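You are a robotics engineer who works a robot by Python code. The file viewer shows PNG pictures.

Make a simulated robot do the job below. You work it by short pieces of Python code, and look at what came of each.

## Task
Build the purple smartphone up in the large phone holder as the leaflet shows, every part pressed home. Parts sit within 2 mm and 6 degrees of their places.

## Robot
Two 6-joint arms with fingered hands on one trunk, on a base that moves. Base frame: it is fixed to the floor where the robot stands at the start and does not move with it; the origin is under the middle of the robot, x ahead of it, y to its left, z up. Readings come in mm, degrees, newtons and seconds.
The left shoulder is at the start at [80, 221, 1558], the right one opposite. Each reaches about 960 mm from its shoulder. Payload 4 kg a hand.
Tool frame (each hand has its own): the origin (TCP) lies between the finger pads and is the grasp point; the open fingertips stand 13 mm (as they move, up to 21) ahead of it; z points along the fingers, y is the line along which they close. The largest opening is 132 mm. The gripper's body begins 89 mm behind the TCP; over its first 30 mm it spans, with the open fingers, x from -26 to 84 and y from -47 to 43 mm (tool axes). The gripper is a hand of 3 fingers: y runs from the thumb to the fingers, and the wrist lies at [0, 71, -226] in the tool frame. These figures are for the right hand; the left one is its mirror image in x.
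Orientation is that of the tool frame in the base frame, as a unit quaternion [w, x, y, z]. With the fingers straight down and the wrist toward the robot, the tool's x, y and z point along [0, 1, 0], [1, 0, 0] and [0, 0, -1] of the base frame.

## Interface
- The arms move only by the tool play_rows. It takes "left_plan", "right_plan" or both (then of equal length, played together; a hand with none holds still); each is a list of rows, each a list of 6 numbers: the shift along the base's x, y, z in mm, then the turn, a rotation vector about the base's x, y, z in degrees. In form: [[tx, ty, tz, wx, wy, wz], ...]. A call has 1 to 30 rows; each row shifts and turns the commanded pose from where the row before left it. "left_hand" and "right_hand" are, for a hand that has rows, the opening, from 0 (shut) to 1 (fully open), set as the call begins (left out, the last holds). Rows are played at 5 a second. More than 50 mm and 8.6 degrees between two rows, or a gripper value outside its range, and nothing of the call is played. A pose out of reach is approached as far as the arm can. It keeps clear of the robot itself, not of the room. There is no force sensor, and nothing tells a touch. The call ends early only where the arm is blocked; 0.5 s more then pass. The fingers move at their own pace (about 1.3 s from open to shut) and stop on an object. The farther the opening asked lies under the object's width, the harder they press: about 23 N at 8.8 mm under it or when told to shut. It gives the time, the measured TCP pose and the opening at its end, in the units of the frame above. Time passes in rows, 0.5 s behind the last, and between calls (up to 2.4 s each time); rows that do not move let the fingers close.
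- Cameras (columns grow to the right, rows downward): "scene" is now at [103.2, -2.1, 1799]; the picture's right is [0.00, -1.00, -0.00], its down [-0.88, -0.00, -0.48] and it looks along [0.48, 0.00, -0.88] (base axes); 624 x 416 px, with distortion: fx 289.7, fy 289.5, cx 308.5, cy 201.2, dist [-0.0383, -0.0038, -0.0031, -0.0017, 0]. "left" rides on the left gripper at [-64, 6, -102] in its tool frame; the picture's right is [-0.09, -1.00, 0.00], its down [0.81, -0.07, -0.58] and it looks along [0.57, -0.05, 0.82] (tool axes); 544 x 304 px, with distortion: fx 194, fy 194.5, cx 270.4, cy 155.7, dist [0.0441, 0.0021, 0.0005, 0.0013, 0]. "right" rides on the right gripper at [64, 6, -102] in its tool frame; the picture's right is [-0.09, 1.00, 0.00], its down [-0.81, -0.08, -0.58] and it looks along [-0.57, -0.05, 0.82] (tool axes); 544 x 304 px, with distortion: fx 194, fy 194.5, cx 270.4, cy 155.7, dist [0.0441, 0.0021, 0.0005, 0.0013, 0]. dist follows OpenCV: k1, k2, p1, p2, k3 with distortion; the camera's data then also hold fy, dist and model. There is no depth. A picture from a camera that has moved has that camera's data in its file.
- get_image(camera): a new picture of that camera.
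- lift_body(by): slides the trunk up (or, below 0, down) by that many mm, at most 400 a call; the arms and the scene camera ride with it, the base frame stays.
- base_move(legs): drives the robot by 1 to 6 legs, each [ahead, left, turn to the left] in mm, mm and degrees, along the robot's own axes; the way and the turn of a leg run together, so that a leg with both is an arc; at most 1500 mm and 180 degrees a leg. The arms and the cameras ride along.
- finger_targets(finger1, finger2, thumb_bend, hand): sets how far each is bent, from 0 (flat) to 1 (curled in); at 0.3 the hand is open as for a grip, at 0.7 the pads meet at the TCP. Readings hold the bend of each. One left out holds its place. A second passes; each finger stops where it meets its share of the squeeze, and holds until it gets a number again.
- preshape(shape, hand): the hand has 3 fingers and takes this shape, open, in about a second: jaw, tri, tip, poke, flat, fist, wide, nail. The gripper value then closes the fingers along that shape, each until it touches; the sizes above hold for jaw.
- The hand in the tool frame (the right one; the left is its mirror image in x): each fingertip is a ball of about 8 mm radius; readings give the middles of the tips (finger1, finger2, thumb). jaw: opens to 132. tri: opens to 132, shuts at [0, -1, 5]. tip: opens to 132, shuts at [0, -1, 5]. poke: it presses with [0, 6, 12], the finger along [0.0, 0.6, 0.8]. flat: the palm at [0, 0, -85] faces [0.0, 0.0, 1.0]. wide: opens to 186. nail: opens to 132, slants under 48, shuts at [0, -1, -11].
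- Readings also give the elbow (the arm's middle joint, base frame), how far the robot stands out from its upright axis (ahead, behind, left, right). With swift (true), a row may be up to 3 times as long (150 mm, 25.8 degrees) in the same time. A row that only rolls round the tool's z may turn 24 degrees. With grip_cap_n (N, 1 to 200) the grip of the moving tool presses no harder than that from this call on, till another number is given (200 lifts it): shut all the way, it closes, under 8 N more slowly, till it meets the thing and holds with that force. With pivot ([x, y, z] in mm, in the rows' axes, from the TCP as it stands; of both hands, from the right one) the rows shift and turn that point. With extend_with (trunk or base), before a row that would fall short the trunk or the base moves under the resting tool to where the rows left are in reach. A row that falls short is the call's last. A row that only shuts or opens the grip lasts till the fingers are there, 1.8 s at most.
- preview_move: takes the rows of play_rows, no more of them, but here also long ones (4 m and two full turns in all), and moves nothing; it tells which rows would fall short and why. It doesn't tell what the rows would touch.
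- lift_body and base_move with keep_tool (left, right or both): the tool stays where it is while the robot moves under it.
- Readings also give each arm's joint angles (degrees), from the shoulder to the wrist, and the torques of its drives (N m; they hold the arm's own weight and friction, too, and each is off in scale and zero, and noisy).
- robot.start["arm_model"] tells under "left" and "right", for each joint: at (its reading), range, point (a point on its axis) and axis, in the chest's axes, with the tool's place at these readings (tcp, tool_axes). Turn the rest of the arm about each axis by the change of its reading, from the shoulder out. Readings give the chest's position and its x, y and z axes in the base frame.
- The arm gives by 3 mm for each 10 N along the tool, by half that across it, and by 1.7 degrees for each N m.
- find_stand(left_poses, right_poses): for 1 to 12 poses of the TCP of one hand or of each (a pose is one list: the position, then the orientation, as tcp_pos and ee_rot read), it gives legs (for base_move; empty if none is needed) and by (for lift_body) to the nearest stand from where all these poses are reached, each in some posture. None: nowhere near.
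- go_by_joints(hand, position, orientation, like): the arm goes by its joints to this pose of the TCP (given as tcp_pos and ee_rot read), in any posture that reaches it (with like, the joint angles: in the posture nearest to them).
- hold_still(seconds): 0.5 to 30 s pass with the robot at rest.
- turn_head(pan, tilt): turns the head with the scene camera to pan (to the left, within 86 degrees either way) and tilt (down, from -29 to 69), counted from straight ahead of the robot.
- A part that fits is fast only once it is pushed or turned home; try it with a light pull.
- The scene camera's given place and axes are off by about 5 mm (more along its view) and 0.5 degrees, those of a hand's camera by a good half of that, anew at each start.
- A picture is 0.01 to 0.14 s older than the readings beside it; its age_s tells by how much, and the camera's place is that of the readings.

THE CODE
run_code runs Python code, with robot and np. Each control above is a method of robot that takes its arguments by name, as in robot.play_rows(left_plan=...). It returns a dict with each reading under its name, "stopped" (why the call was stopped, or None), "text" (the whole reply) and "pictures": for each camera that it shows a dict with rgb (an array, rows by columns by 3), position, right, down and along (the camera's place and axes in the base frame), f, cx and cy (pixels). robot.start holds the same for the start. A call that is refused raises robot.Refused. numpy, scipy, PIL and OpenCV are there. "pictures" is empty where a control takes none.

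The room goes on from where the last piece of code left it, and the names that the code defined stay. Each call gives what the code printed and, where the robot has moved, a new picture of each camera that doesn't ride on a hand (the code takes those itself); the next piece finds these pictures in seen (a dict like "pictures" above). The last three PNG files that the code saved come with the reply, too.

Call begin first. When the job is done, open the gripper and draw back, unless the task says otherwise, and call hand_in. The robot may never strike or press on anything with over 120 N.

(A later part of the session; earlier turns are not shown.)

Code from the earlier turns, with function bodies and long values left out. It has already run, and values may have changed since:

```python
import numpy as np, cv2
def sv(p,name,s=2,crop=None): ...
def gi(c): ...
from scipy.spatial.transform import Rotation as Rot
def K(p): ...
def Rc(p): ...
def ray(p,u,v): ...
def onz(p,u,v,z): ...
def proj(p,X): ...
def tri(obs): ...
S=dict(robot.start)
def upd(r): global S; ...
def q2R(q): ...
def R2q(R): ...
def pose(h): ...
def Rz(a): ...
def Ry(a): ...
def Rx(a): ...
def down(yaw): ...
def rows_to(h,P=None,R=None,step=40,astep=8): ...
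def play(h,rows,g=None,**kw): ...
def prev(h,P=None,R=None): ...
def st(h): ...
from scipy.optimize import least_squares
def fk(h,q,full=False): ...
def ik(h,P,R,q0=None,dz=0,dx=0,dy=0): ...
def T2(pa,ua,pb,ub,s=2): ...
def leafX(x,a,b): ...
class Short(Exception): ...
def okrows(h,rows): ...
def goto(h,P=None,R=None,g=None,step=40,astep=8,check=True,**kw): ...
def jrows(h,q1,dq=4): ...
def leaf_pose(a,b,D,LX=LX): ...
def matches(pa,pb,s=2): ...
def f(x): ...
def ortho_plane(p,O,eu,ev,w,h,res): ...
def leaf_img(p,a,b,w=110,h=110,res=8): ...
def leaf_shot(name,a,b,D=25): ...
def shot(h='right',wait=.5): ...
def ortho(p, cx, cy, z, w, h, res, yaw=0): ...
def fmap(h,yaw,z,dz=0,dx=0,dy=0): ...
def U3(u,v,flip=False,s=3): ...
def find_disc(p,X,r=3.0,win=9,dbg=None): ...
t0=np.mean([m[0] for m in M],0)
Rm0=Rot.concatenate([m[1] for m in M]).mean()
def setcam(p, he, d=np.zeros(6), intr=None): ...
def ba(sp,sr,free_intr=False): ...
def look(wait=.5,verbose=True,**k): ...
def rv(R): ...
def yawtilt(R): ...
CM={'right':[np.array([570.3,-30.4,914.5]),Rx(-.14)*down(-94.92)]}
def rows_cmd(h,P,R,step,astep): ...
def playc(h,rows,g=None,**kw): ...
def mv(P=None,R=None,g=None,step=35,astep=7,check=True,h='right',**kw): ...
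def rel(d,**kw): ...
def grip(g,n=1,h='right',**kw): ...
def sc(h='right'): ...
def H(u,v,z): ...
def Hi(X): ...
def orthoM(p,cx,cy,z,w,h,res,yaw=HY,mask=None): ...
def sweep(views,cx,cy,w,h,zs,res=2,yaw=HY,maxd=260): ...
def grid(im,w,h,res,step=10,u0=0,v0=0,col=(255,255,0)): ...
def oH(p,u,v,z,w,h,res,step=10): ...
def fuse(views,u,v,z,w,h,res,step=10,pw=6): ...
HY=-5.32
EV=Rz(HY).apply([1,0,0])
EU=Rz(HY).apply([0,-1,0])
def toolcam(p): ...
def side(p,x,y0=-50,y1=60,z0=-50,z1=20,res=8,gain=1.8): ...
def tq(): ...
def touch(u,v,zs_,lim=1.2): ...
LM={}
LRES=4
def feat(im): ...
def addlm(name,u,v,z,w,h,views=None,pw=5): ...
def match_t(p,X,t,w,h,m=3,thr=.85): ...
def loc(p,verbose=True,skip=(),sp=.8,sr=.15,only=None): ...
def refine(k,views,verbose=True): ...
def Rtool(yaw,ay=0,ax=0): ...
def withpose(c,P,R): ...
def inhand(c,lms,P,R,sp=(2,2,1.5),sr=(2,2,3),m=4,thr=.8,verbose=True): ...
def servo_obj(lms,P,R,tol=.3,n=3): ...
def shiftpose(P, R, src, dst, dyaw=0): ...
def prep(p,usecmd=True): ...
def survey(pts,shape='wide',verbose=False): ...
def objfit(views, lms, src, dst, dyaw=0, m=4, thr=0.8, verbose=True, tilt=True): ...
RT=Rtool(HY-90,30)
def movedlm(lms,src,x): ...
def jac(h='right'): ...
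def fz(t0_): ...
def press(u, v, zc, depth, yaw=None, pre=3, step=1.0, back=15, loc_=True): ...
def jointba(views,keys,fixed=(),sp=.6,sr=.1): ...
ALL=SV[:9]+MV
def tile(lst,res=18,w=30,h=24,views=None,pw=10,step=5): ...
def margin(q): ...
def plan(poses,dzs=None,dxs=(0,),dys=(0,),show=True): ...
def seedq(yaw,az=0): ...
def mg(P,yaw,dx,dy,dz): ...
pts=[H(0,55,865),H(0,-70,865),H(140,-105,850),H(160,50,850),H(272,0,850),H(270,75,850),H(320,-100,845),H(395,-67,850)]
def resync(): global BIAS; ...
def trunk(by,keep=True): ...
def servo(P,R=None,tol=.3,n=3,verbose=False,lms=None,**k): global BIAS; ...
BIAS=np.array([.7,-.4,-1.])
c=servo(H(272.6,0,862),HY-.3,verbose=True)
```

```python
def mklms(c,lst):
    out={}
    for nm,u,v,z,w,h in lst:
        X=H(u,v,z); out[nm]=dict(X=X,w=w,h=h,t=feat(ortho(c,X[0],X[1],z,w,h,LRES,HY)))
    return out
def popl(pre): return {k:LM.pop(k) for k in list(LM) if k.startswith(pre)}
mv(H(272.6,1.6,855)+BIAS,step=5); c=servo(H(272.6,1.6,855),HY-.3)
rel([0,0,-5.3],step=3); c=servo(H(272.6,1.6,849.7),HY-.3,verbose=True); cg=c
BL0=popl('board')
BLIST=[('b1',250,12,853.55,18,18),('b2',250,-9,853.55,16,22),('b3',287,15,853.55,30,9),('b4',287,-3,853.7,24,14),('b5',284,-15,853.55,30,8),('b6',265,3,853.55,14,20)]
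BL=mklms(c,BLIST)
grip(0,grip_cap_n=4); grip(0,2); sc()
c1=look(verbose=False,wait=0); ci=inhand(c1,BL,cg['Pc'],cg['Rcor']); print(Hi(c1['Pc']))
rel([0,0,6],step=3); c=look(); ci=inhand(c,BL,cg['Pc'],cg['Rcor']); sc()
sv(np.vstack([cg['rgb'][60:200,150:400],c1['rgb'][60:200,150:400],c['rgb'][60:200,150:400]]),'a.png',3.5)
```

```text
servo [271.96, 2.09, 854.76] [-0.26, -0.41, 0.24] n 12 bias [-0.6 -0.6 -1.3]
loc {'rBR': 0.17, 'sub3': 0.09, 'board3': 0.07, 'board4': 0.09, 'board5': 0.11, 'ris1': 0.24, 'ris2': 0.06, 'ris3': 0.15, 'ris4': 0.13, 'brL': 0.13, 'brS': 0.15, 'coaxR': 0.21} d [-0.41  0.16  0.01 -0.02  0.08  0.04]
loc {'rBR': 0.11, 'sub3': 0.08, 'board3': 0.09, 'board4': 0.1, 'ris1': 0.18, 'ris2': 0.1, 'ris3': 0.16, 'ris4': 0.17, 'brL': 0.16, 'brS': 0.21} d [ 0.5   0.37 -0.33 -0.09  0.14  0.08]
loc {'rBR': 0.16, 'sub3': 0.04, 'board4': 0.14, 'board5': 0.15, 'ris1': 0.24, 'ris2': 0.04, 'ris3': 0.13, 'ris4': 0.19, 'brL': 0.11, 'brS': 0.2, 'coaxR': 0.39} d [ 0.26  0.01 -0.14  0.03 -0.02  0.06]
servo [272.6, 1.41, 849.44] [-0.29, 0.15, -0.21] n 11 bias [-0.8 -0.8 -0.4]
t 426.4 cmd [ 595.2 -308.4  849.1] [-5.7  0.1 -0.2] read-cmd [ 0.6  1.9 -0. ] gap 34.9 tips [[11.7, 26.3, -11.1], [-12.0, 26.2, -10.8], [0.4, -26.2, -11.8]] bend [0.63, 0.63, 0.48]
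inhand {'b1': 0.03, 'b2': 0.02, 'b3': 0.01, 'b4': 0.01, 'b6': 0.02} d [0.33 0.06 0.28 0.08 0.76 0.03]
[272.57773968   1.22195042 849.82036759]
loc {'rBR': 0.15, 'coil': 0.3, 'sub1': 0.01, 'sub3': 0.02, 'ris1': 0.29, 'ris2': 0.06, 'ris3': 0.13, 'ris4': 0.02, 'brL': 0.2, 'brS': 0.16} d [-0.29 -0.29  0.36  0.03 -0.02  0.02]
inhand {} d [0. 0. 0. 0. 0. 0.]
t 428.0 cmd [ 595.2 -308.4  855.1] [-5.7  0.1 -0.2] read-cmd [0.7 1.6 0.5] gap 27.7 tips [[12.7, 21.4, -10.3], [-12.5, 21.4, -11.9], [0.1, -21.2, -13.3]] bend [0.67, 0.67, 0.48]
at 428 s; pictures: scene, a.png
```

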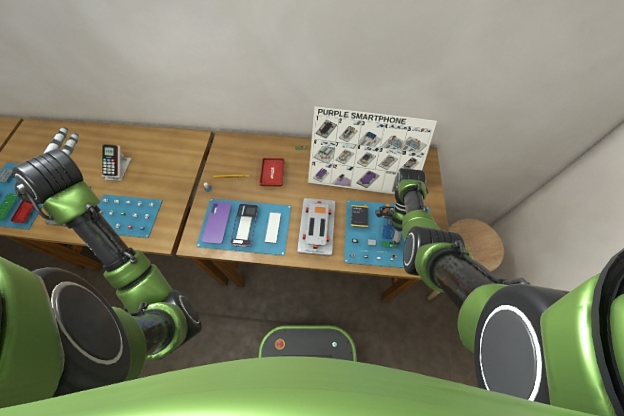

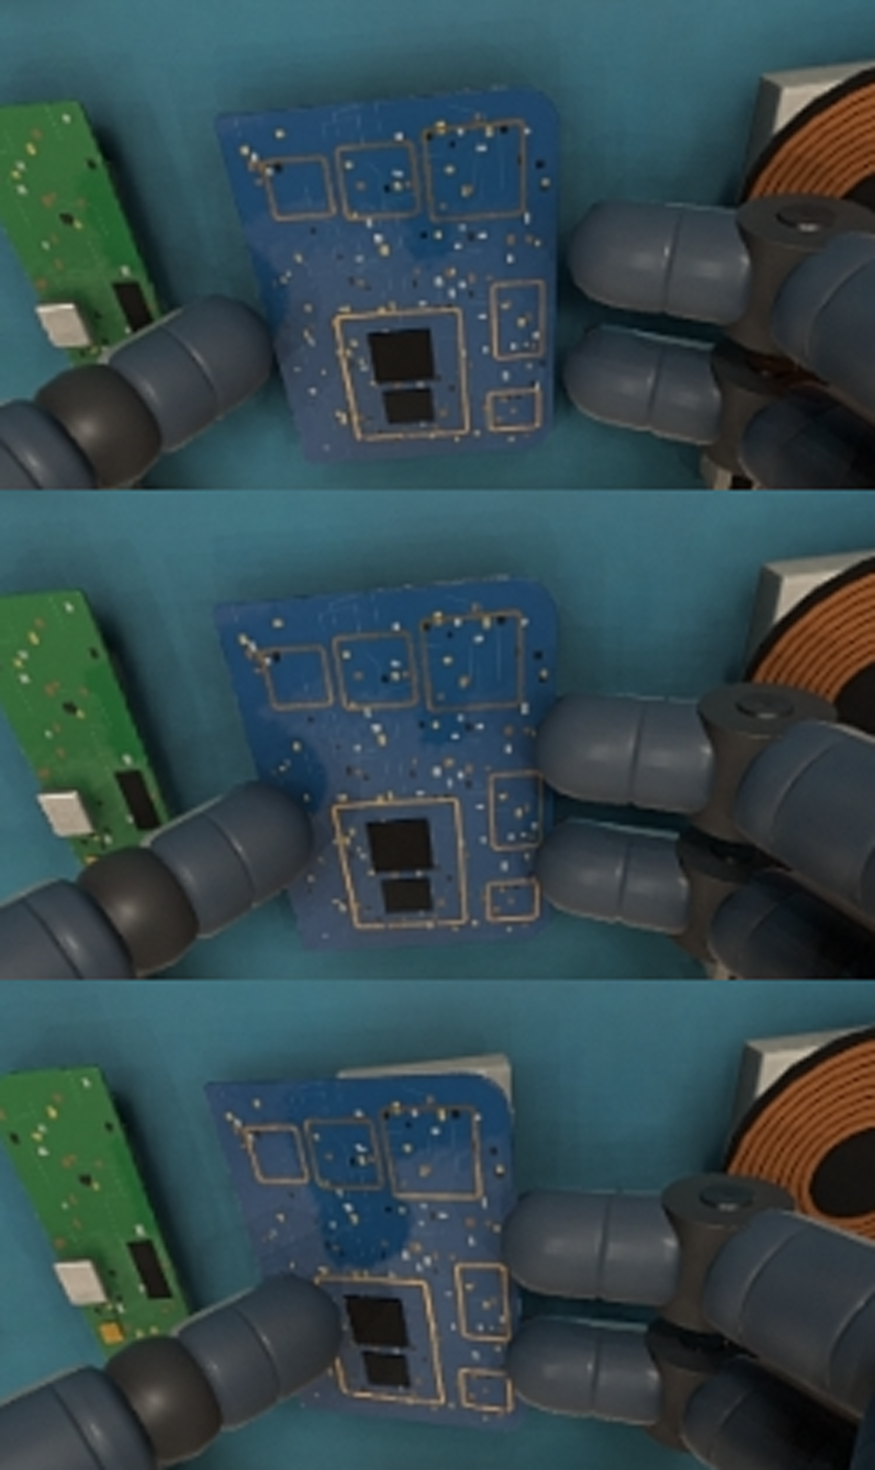

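```python
sc(); rel([0,0,10],step=5); grip(47/132,2); c=look(); sv(c,'a.png',3)
BC=H(272.6,-.05,852.35)
def findobj(c,lms,src,guess,yaws=range(-20,21,4),m=12):
    best=(0,)
    k=max(lms,key=lambda k:lms[k]['w']*lms[k]['h']); L=lms[k]
    for y in yaws:
        T=Rz(y); q=withpose(c,src+T.inv().apply(c['Pc']-guess),T.inv()*c['Rcor'])
        g=feat(ortho(q,L['X'][0],L['X'][1],L['X'][2],L['w']+2*m,L['h']+2*m,LRES,HY))
        r=cv2.matchTemplate(g,L['t'],cv2.TM_CCOEFF_NORMED); _,mx,_,(i,j)=cv2.minMaxLoc(r)
        if mx>best[0]: best=(mx,y,guess+T.apply(EU*(i/LRES-m)-EV*(j/LRES-m)))
    print('findobj',round(best[0],2),best[1],Hi(best[2]).round(1)); return best[2],best[1]
BLA=mklms(cg,[('all',272,0,853.55,56,36)])
P_,y_=findobj(c,BLA,BC,BC); xb=objfit([c],BL,BC,P_,y_,thr=.7)
```

```text
t 428.0 cmd [ 595.2 -308.4  855.1] [-5.7  0.1 -0.2] read-cmd [0.7 1.6 0.5] gap 27.7 tips [[12.7, 21.4, -10.3], [-12.5, 21.4, -11.9], [0.1, -21.2, -13.3]] bend [0.67, 0.67, 0.48]
loc {'rTR': 0.26, 'rBR': 0.25, 'sub1': 0.15, 'sub3': 0.11, 'ris1': 0.16, 'ris2': 0.07, 'ris3': 0.09, 'ris4': 0.06, 'brL': 0.19, 'brS': 0.31, 'coaxR': 0.21} d [-0.33 -0.05  0.29  0.07  0.03 -0.03]
findobj 0.34 -20 [273.9 -13.3 852.4]
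no match
at 433 s; pictures: scene, a.png
```

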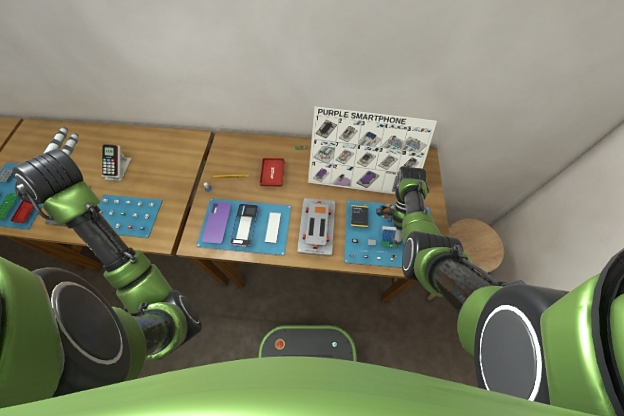

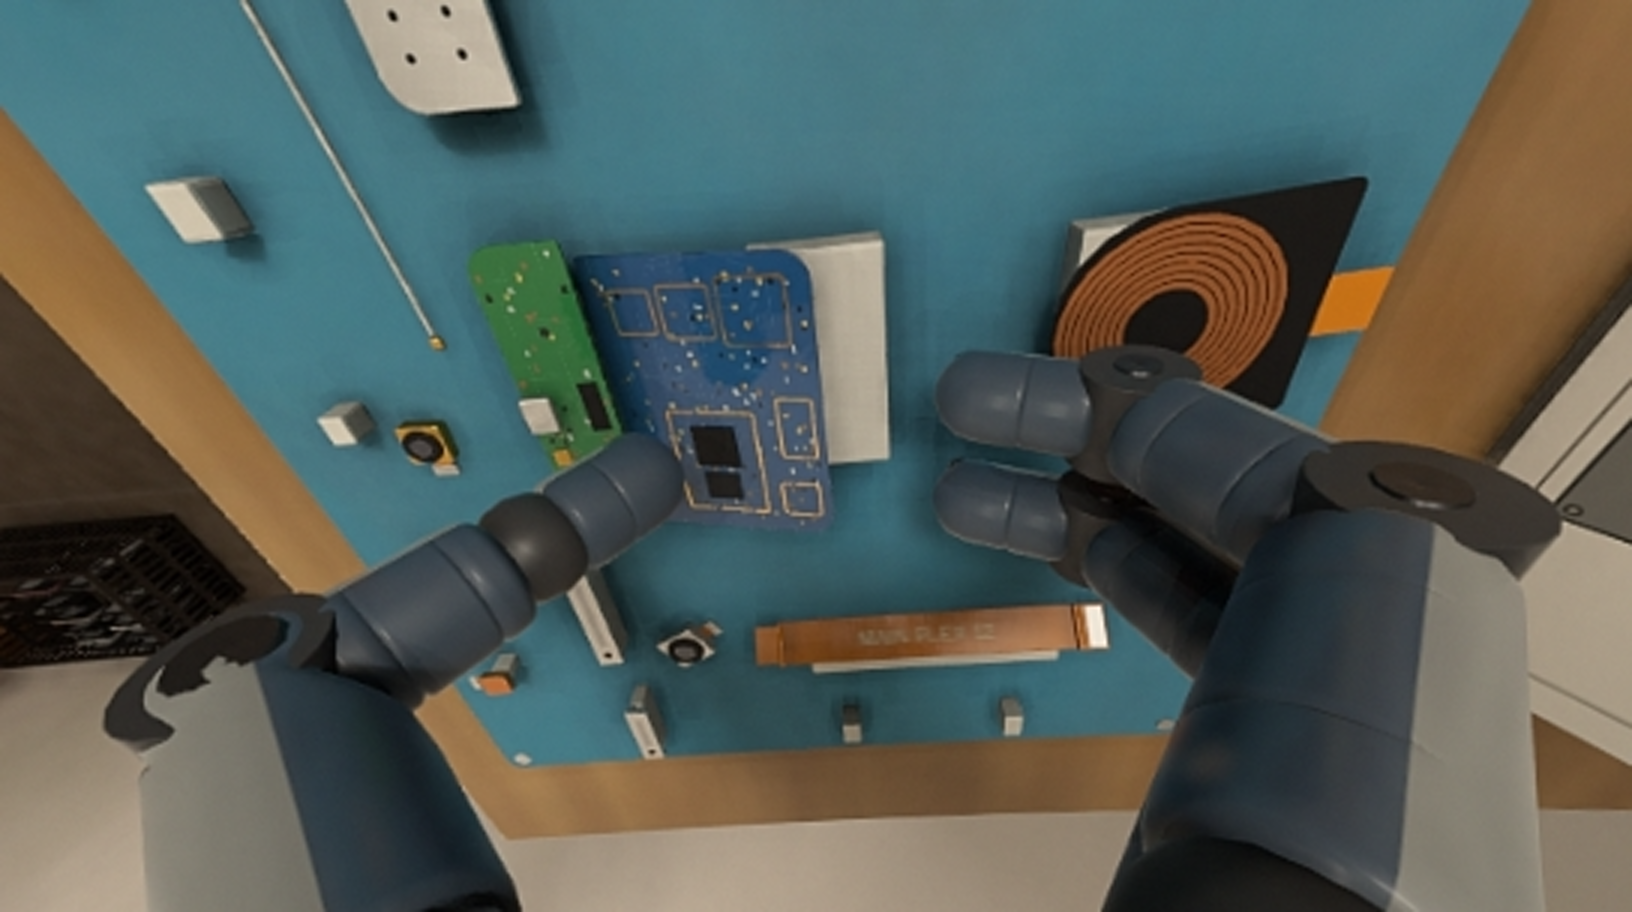

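```python
mv(H(272,0,885)+BIAS); mv(H(272,-10,890),HY-50); mv(H(272,-10,890),HY-90)
V=survey([(272,-20,880,down(HY-90)),(272,-20,878,RT),(230,-20,880,RT),(315,-20,880,RT),(272,-50,880,down(HY-90))])
sv(V[0]['rgb'][20:220,130:430],'a.png',5); sv(V[1]['rgb'][60:260,130:430],'b.png',5); sv(V[3]['rgb'][60:260,60:360],'c.png',5)
```

```text
nfid [14, 13, 12, 12, 12] cmd-vis [ 0.76 -0.46 -1.86]
at 447 s; pictures: scene, a.png, b.png, c.png
```

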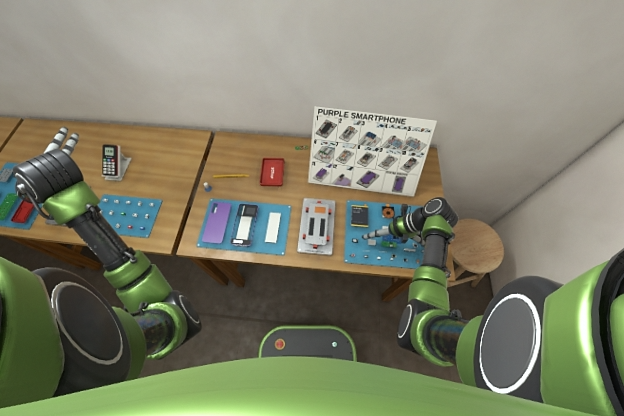

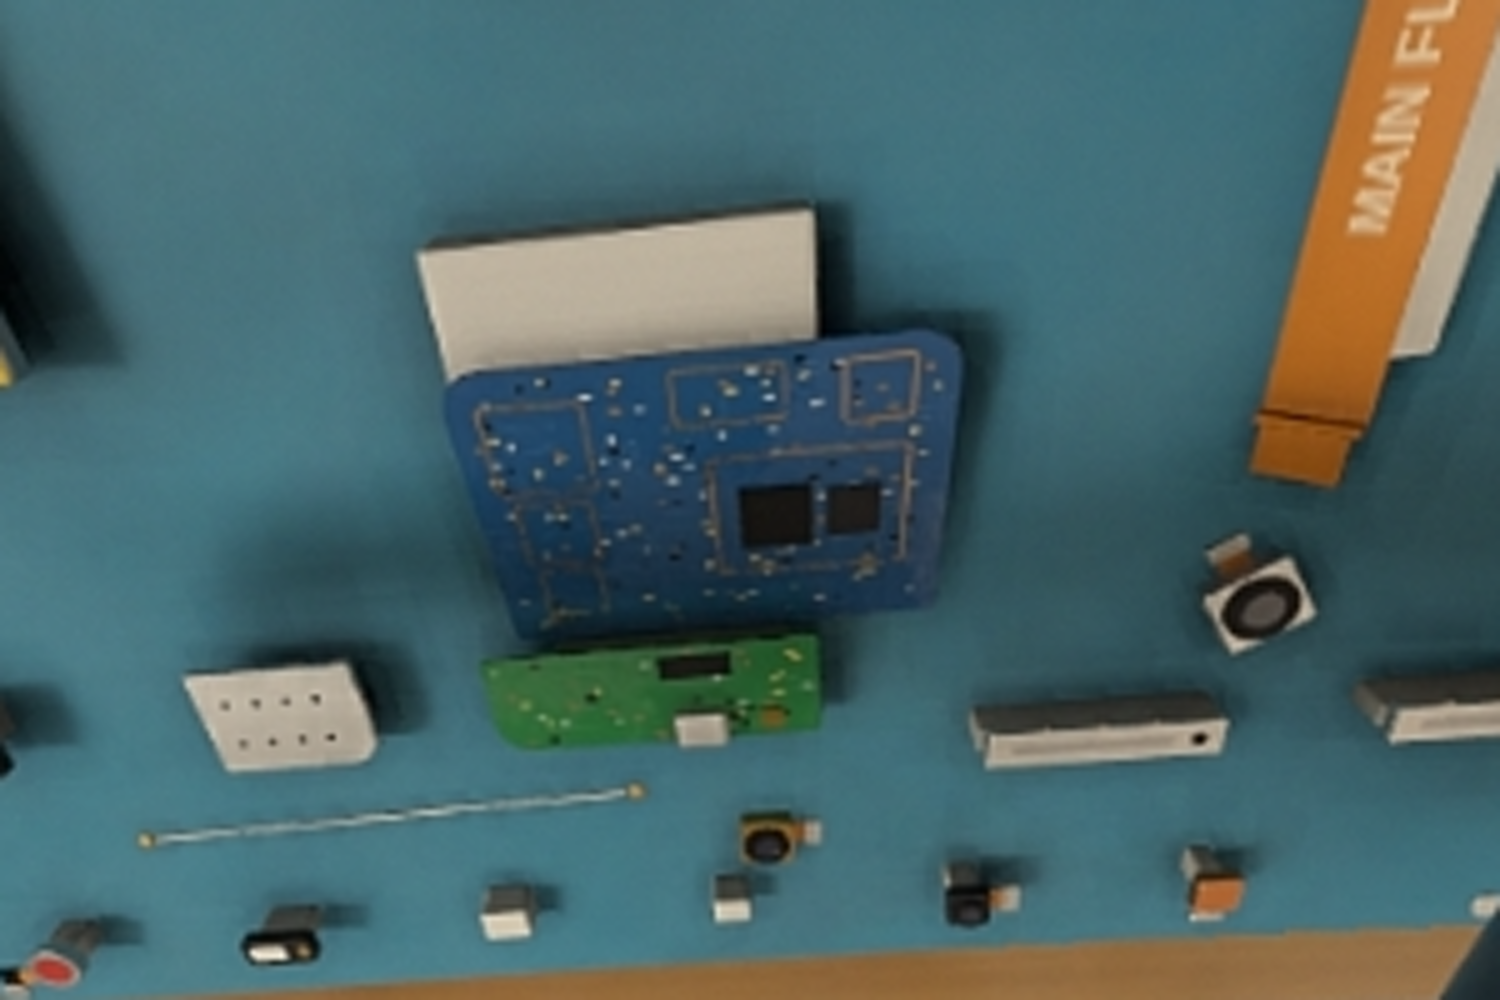

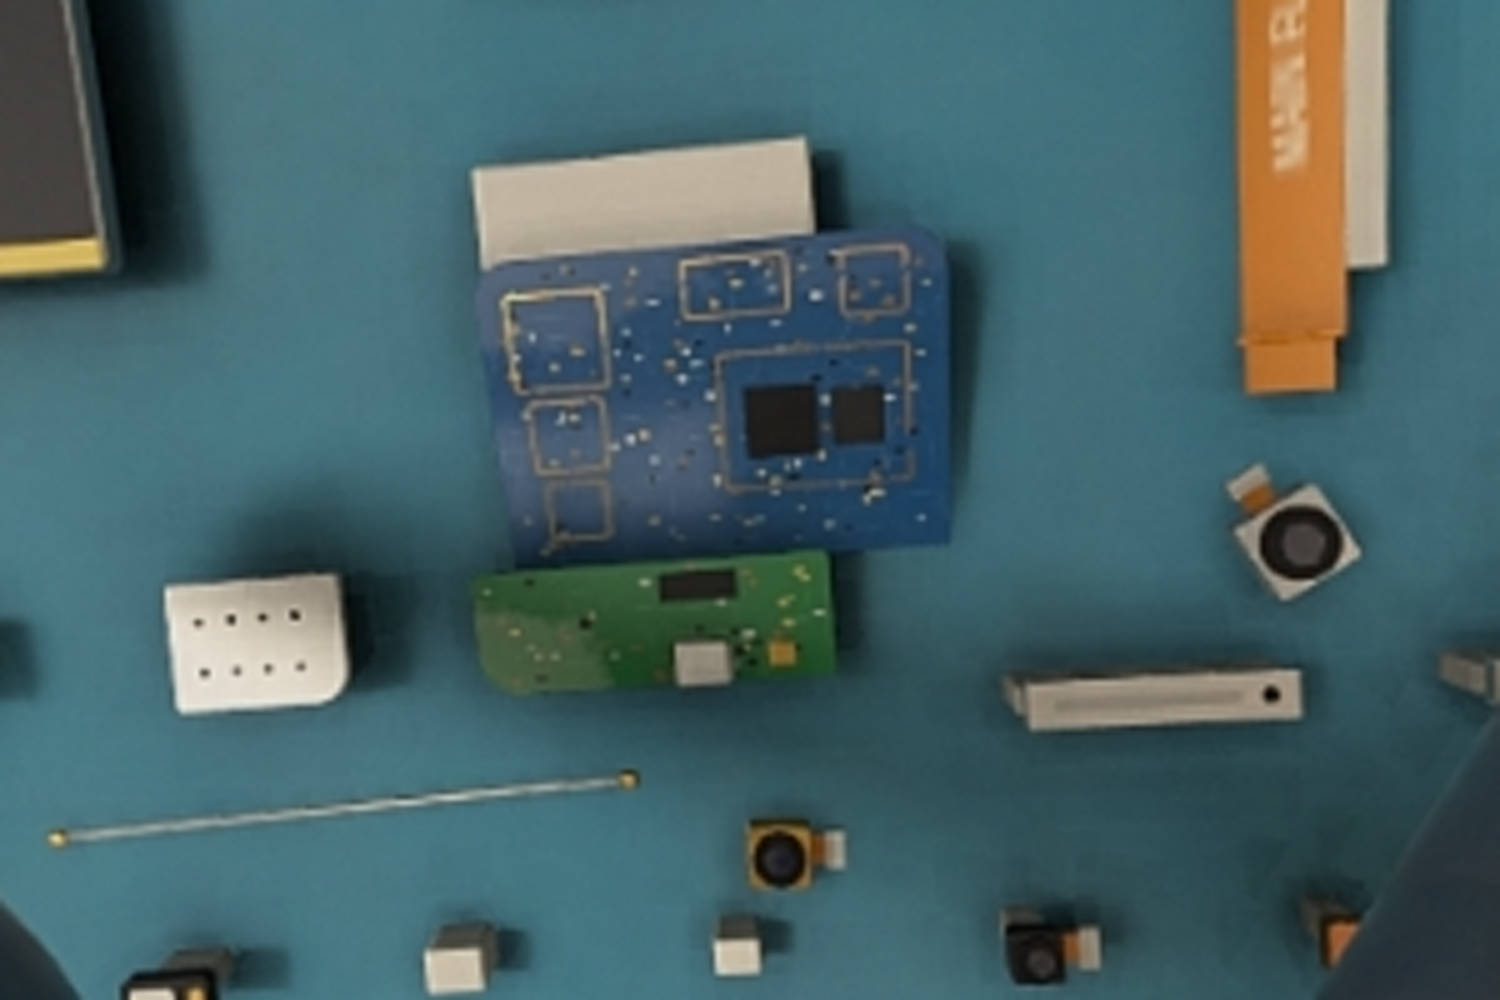

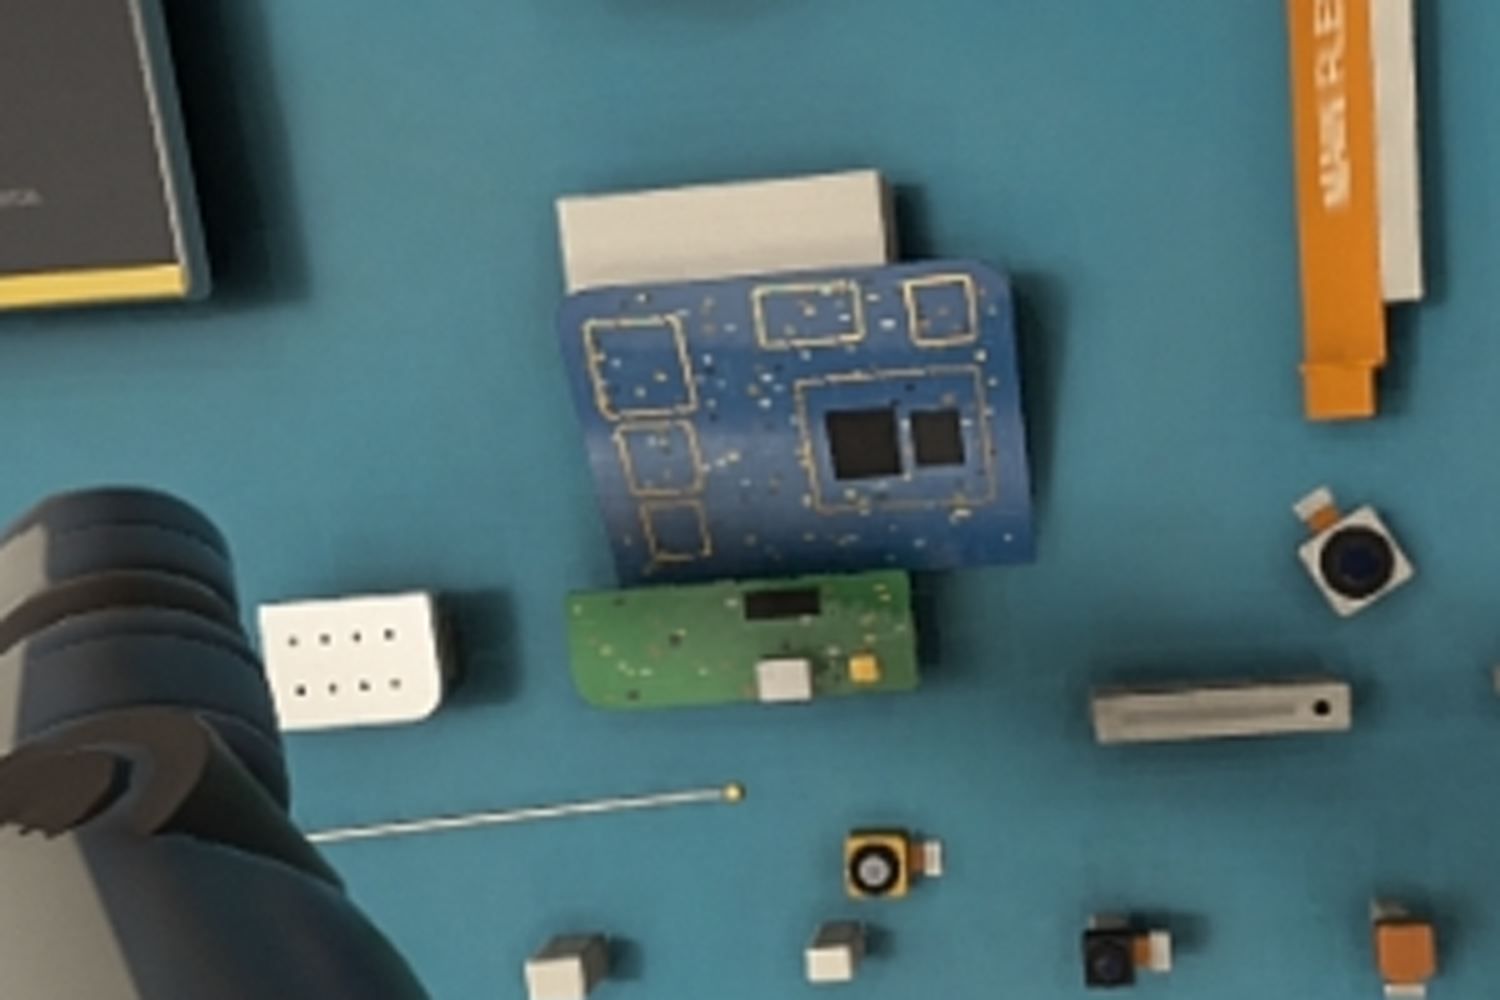

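```python
def U5(u,v,x0,y0): return ((u+.5)/5-.5+x0,(v+.5)/5-.5+y0)
pts={}
for nm,a,b,c_ in (('frontcam_c',(881,386),(874,280),(941,310)),('chip',(777,516),(782,420),(863,443)),('bigTL',(481,406),(506,294),(587,321)),('BR',(936,604),(950,542),(1035,560)),('risTL',(418,252),(472,170),(558,200)),('risTR',(816,208),(806,138),(879,171))):
    X_,e=tri([(V[0],*U5(*a,130,20)),(V[1],*U5(*b,130,60)),(V[3],*U5(*c_,60,60))]); pts[nm]=X_; print(nm,Hi(X_).round(2),e)
src=np.array([H(296.65,17,853.55),H(282.1,-2.3,854),H(242.7,19.35,853.55),H(307,-24.8,853.55)]); dst=np.array([pts[k] for k in('frontcam_c','chip','bigTL','BR')])
T,_=Rot.align_vectors(dst-dst.mean(0),src-src.mean(0)); P_=dst.mean(0)+T.apply(BC-src.mean(0)); print(Hi(P_),np.degrees(T.as_rotvec()))
def objfit(views,lms,src,dst,rot=0,m=4,thr=.8,verbose=True,tilt=True):
    x0=np.r_[np.array(dst,float),[0,0,rot] if np.isscalar(rot) else rot]; x=x0.copy()
    for it in range(3):
        T=Rot.from_rotvec(np.radians(x[3:])); ob=[]
        for i,c in enumerate(views):
            q=withpose(c,src+T.inv().apply(c['Pc']-x[:3]),T.inv()*c['Rcor'])
            for k,L in lms.items():
                d=match_t(q,L['X'],L['t'],L['w'],L['h'],m=m,thr=thr)
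                if d: ob.append((c,L['X'],d[0]))
        if not ob: print('no match'); return None
        sg=np.array([5,5,3,3 if tilt else .01,3 if tilt else .01,10])
        def f(x):
            T=Rot.from_rotvec(np.radians(x[3:])); return np.concatenate([(proj(c,x[:3]+T.apply(X-src))[0]-uv)/.2 for c,X,uv in ob]+[(x-x0)/sg])
        s=least_squares(f,x,loss='cauchy',f_scale=2.5); x=s.x
    if verbose: print('objfit n',len(ob),'centre',Hi(x[:3]).round(2),'rot(u,v,z)',np.array([x[3:]@EU,x[3:]@EV,x[5]]).round(2),'rms',(np.sqrt(np.mean(s.fun[:-6]**2))*.2).round(2))
    return x
BLF={}
for nm,u,v,z,w,h in BLIST: BLF[nm]=dict(X=H(u,v,z),w=w,h=h,t=feat(fuse(ALL,u,v,z,w,h,LRES,0,6)))
xb=objfit(V,BLF,BC,P_,np.degrees(T.as_rotvec()),thr=.7)
def objpt(x,src,X): return x[:3]+Rot.from_rotvec(np.radians(x[3:])).apply(X-src)
for u,v in((238,24.6),(307.2,24.6),(238,-24.7),(307.2,-24.7)): print(Hi(objpt(xb,BC,H(u,v,852.35))).round(1))
```

```text
frontcam_c [297.88  -3.08 854.78] [0.14, 0.05, 0.14]
chip [283.34 -22.07 851.3 ] [0.16, 0.05, 0.13]
bigTL [244.52  -0.48 855.41] [0.36, 0.21, 0.16]
BR [308.24 -43.22 845.27] [0.42, 0.15, 0.33]
risTL [240.42  18.24 851.86] [0.21, 0.22, 0.05]
risTR [289.94  18.39 851.75] [0.37, 0.26, 0.11]
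[273.97278867 -19.19716689 849.89697032] [ -1.09676837 -13.07873638  -0.12608986]
objfit n 24 centre [273.67 -19.54 849.8 ] rot(u,v,z) [13.05 -0.11  0.2 ] rms 0.08
[239.    4.4 855.3]
[308.2   4.6 855.5]
[239.2 -43.7 844.2]
[308.4 -43.4 844.3]
at 447 s; pictures: none, as the robot has not moved
```

```python
BIAS=np.array([.7,-.4,-1.6])
def ft(**k):
    r=upd(robot.finger_targets(hand='right',**k)); print('bend',S['right_bend'],'tips',S['right_fingertips'],'gap',S['right_finger_gap']); return r
def tcp_for(X,R,tp): return np.array(X)-R.apply(tp)
mv(H(273,0,895)+BIAS,HY-82); upd(robot.preshape(shape='jaw',hand='right')); grip(80/132,grip_cap_n=5)
R=down(HY-81.8); P=tcp_for(H(273.7,-4.5,854.1),R,[-6,0,4.6])
mv(P+[0,0,15]+BIAS,R); c=servo(P+[0,0,15],R)
mv(P+[0,0,1]+BIAS,step=5); c=servo(P+[0,0,.2],R); sc()
sv(c['rgb'][50:230,120:440],'a.png',4)
```

```text
servo [272.01, 1.81, 873.23] [-82.01, 0.18, -0.03] n 9 bias [ 1.  -0.3 -0.6]
servo [272.38, 1.53, 859.66] [-82.09, 0.15, 0.13] n 9 bias [ 1.   0.1 -0.9]
t 456.8 cmd [ 597.  -307.4  858.5] [-87.1  -0.2  -0. ] read-cmd [-0.9  0.2  1.9] gap 80.5 tips [[11.4, 48.0, 5.5], [-12.1, 47.7, 4.9], [0.8, -48.7, 4.8]] bend [0.46, 0.46, 0.45]
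at 457 s; pictures: scene, a.png
```

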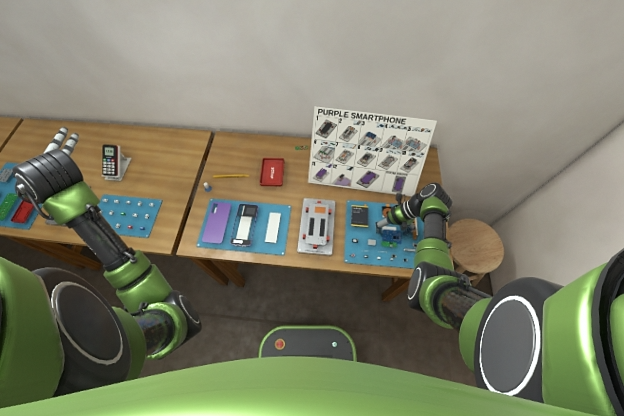

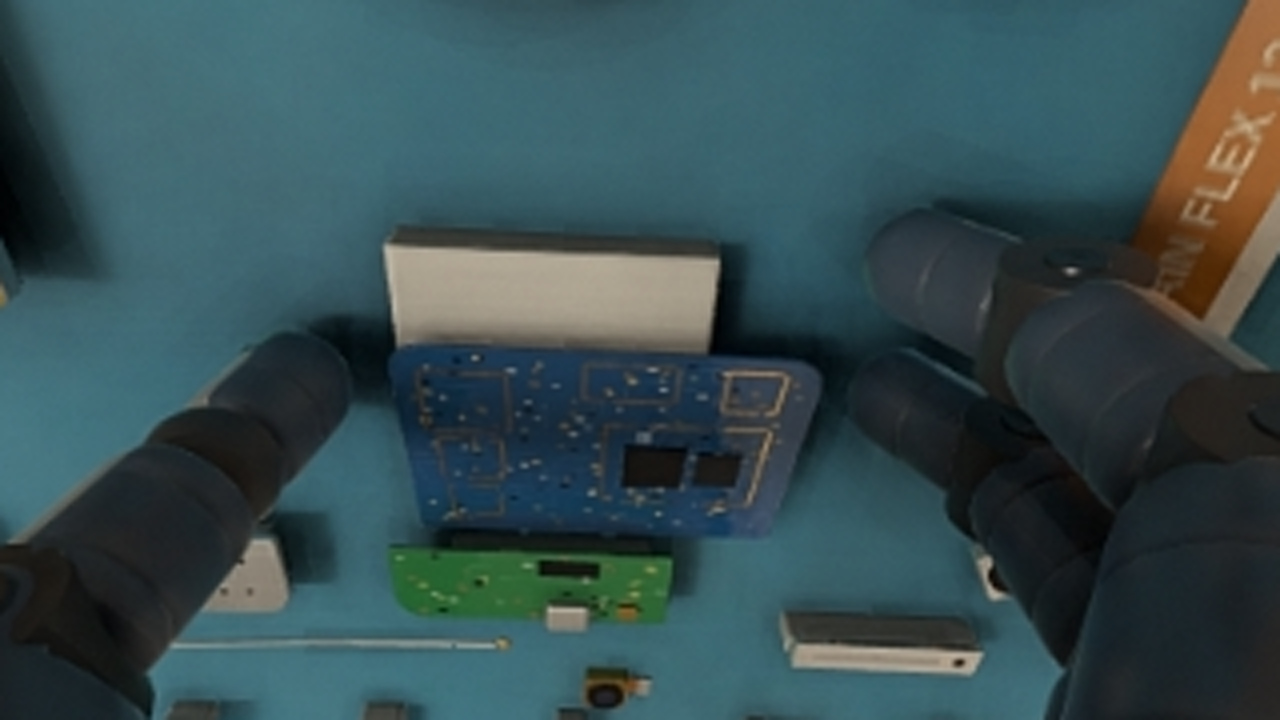

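```python
def servo(P,R=None,tol=.3,n=4,verbose=False,gain=.85,log=False,**k):
    global BIAS
    P=np.array(P,float)
    if isinstance(R,(int,float)): R=down(R)
    for i in range(n+1):
        c=look(verbose=verbose,wait=.5,sp=1.2,**k); e=P-c['Pc']
        if c['nfid']>=3: BIAS=.3*BIAS+.7*(CM['right'][0]-c['Pc'])
        w=np.zeros(3) if R is None else np.degrees((R*c['Rcor'].inv()).as_rotvec())
        if log: print('   e',e.round(2),w.round(2),c['nfid'])
        if (np.abs(e).max()<tol and np.abs(w).max()<.3) or i==n or c['nfid']<2: break
        playc('right',[[float(x)*gain for x in np.r_[e,w]]])
    print('servo',Hi(c['Pc']).round(2).tolist(),(yawtilt(c['Rcor'])-[HY,0,0]).round(2).tolist(),'err',e.round(2),'n',c['nfid'],'bias',BIAS.round(1))
    return c
c=servo(P,R,log=True)
ft(finger2=.49,thumb_bend=.485); 
ft(finger2=.52,thumb_bend=.515); c=look(verbose=False); xb2=objfit([c],BLF,BC,xb[:3],xb[3:],thr=.65)
sv(c['rgb'][50:230,120:440],'a.png',4)
```

```text
e [-0.31 -0.49 -0.68] [-0.12 -0.1   0.27] 8
   e [-0.4 -0.6  0. ] [-0.13  0.3  -0.19] 8
   e [ 1.01  0.3  -0.59] [ 0.27 -0.2   0.21] 8
   e [-0.14 -0.34 -0.04] [-0.09  0.06 -0.19] 8
   e [-0.11 -0.31 -0.04] [-0.1   0.05 -0.18] 8
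servo [272.53, 1.52, 858.74] [-81.62, 0.1, -0.05] err [-0.11 -0.31 -0.04] n 8 bias [ 1.1 -0.8 -1.3]
bend [0.46, 0.49, 0.47] tips [[11.4, 48.0, 5.5], [-12.1, 42.6, 5.5], [0.2, -46.1, 3.6]] gap 79.5
bend [0.46, 0.5, 0.51] tips [[11.4, 48.0, 5.5], [-12.3, 40.9, 5.6], [0.3, -42.3, 4.5]] gap 75.3
objfit n 4 centre [273.26 -20.1  849.44] rot(u,v,z) [12.77  0.34  0.06] rms 0.04
at 464 s; pictures: scene, a.png
```

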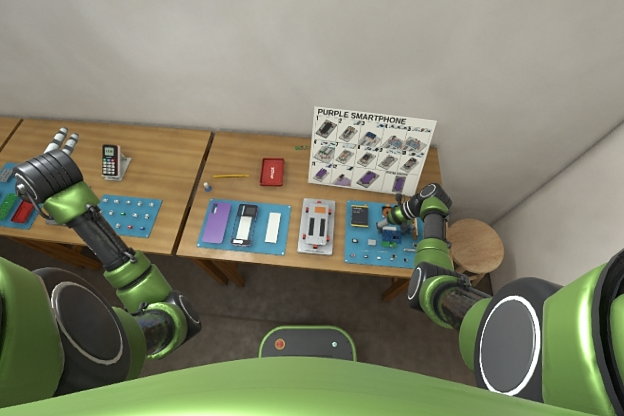

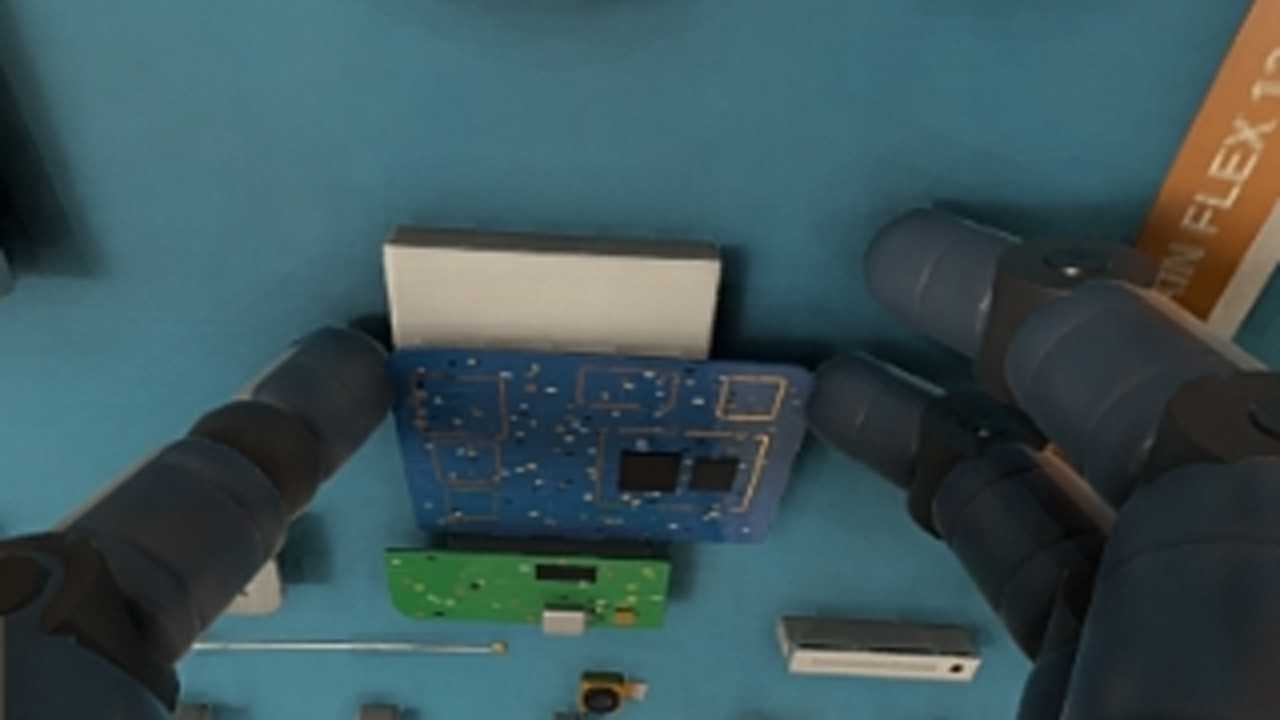

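```python
rel(-2.5*EU+3*EV,step=2); rel(5*EV,step=2); c=look(verbose=False); sc()
xb2=objfit([c],BLF,BC,xb[:3]-2.5*EU+8*EV+[0,0,1.5],xb[3:]*.6,thr=.6)
sv(c['rgb'][50:230,120:440],'a.png',4)
```

```text
t 466.1 cmd [ 605.3 -306.6  857.4] [-87.   -0.2   0. ] read-cmd [-0.2  1.5  1.5] gap 75.1 tips [[11.4, 48.0, 5.5], [-12.3, 40.9, 5.6], [-0.1, -41.2, 4.9]] bend [0.46, 0.5, 0.51]
objfit n 6 centre [270.87 -11.72 851.89] rot(u,v,z) [6.49 0.18 0.3 ] rms 0.07
at 466 s; pictures: scene, a.png
```

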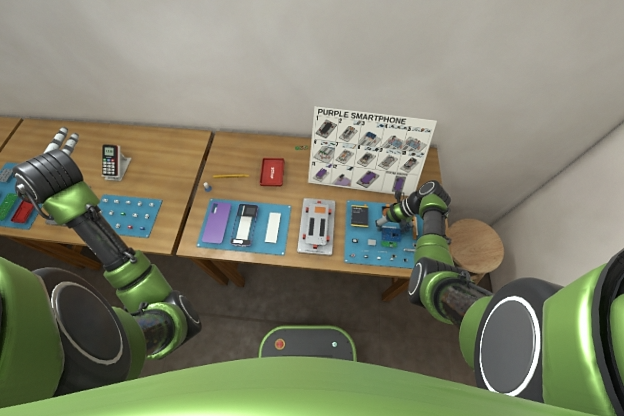

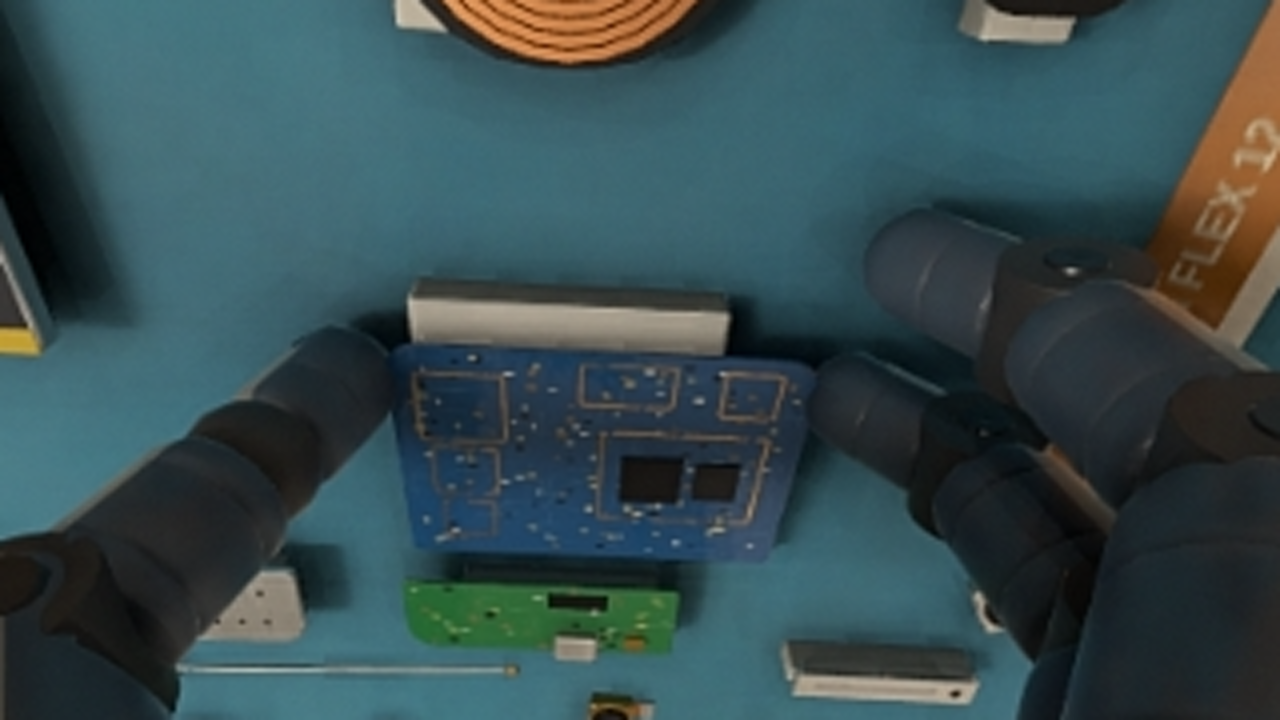

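```python
rel(-5*EU+15.5*EV,step=3); rel([0,0,-.8]); ft(finger2=.46,thumb_bend=.45); rel([0,0,20],step=6)
c=look(verbose=False); xb=objfit([c],BLF,BC,H(266,4,852.35),0,thr=.6)
sv(c['rgb'][20:230,120:440],'a.png',4)
```

```text
bend [0.46, 0.46, 0.43] tips [[11.4, 48.0, 5.5], [-12.2, 48.9, 4.9], [0.3, -51.0, 4.4]] gap 85.0
objfit n 6 centre [265.44   2.81 852.19] rot(u,v,z) [0.12 0.27 0.92] rms 0.05
at 471 s; pictures: scene, a.png
```

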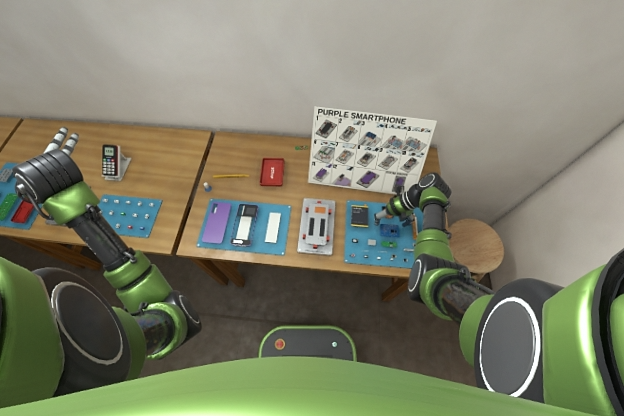

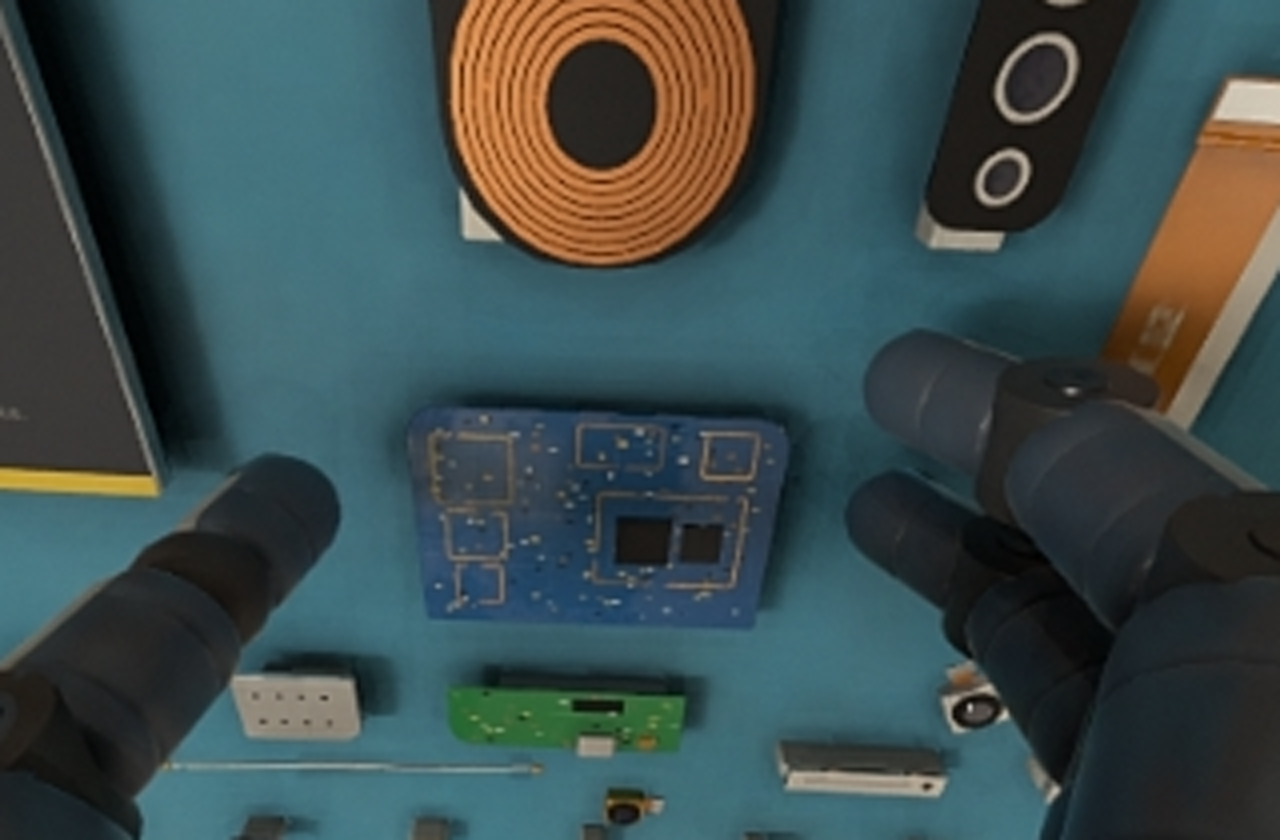

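```python
upd(robot.preshape(shape='nail',hand='right')); grip(47/132,grip_cap_n=5)
bu,bv,_=Hi(xb[:3]); by=xb[5]-.3
mv(H(bu,bv,880)+BIAS,HY-45); mv(H(bu,bv+.7,870)+BIAS,HY+by)
mv(H(bu,bv+.7,858)+BIAS,step=6); c=servo(H(bu,bv+.7,858),HY+by)
xb=objfit([c],BLF,BC,xb[:3],xb[3:],thr=.6)
rel([0,0,-9.6],step=3); cg=servo(H(bu,bv+.7,848.4),HY+by)
def objlms(c,lst,src,x):
    # templates in the object's own (mat) frame, cut from view c where the object has pose x
    T=Rot.from_rotvec(np.radians(x[3:])); q=withpose(c,src+T.inv().apply(c['Pc']-x[:3]),T.inv()*c['Rcor']); return mklms(q,lst),q
BL,qg=objlms(cg,BLIST,BC,xb)
G=[cg]
for w in (41.5,37.5):
    grip(w/132,2); c=look(verbose=False); ci=inhand(c,BL,qg['Pc'],qg['Rcor']); print(Hi(c['Pc']).round(2)); sc(); G.append(c)
sv(np.vstack([g['rgb'][70:200,150:400] for g in G]),'a.png',3.5)
```

```text
servo [265.29, 3.23, 858.0] [0.59, 0.16, -0.14] err [ 0.26 -0.17  0.  ] n 8 bias [ 0.9 -0.2 -1.5]
objfit n 6 centre [265.33   2.92 852.44] rot(u,v,z) [0.04 0.11 0.92] rms 0.03
servo [265.83, 4.11, 849.06] [0.61, -0.25, 0.16] err [-0.56  0.45 -0.66] n 8 bias [ 0.9 -0.3 -1.4]
inhand {'b1': 0.0, 'b2': 0.01, 'b3': 0.01, 'b4': 0.01, 'b5': 0.02, 'b6': 0.01} d [-0.54  0.22 -0.02 -0.02 -0.38 -0.09]
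[265.61   3.48 849.01]
t 490.9 cmd [ 600.  -301.2  847.5] [-4.5 -0.3 -0.4] read-cmd [-0.7  0.5  1.8] gap 40.5 tips [[12.1, 28.1, -9.8], [-11.7, 29.5, -9.7], [0.2, -29.9, -11.6]] bend [0.62, 0.61, 0.48]
inhand {'b1': 0.03, 'b2': 0.02, 'b3': 0.02, 'b4': 0.02, 'b6': 0.06} d [ 1.35  0.18 -0.31  0.11  0.65 -0.32]
[265.36   3.81 848.91]
t 492.4 cmd [ 600.  -301.2  847.5] [-4.5 -0.3 -0.4] read-cmd [-1.4  0.9  1. ] gap 35.4 tips [[12.3, 26.1, -11.0], [-11.7, 25.6, -11.0], [-0.1, -25.4, -11.8]] bend [0.64, 0.64, 0.48]
at 492 s; pictures: scene, a.png
```

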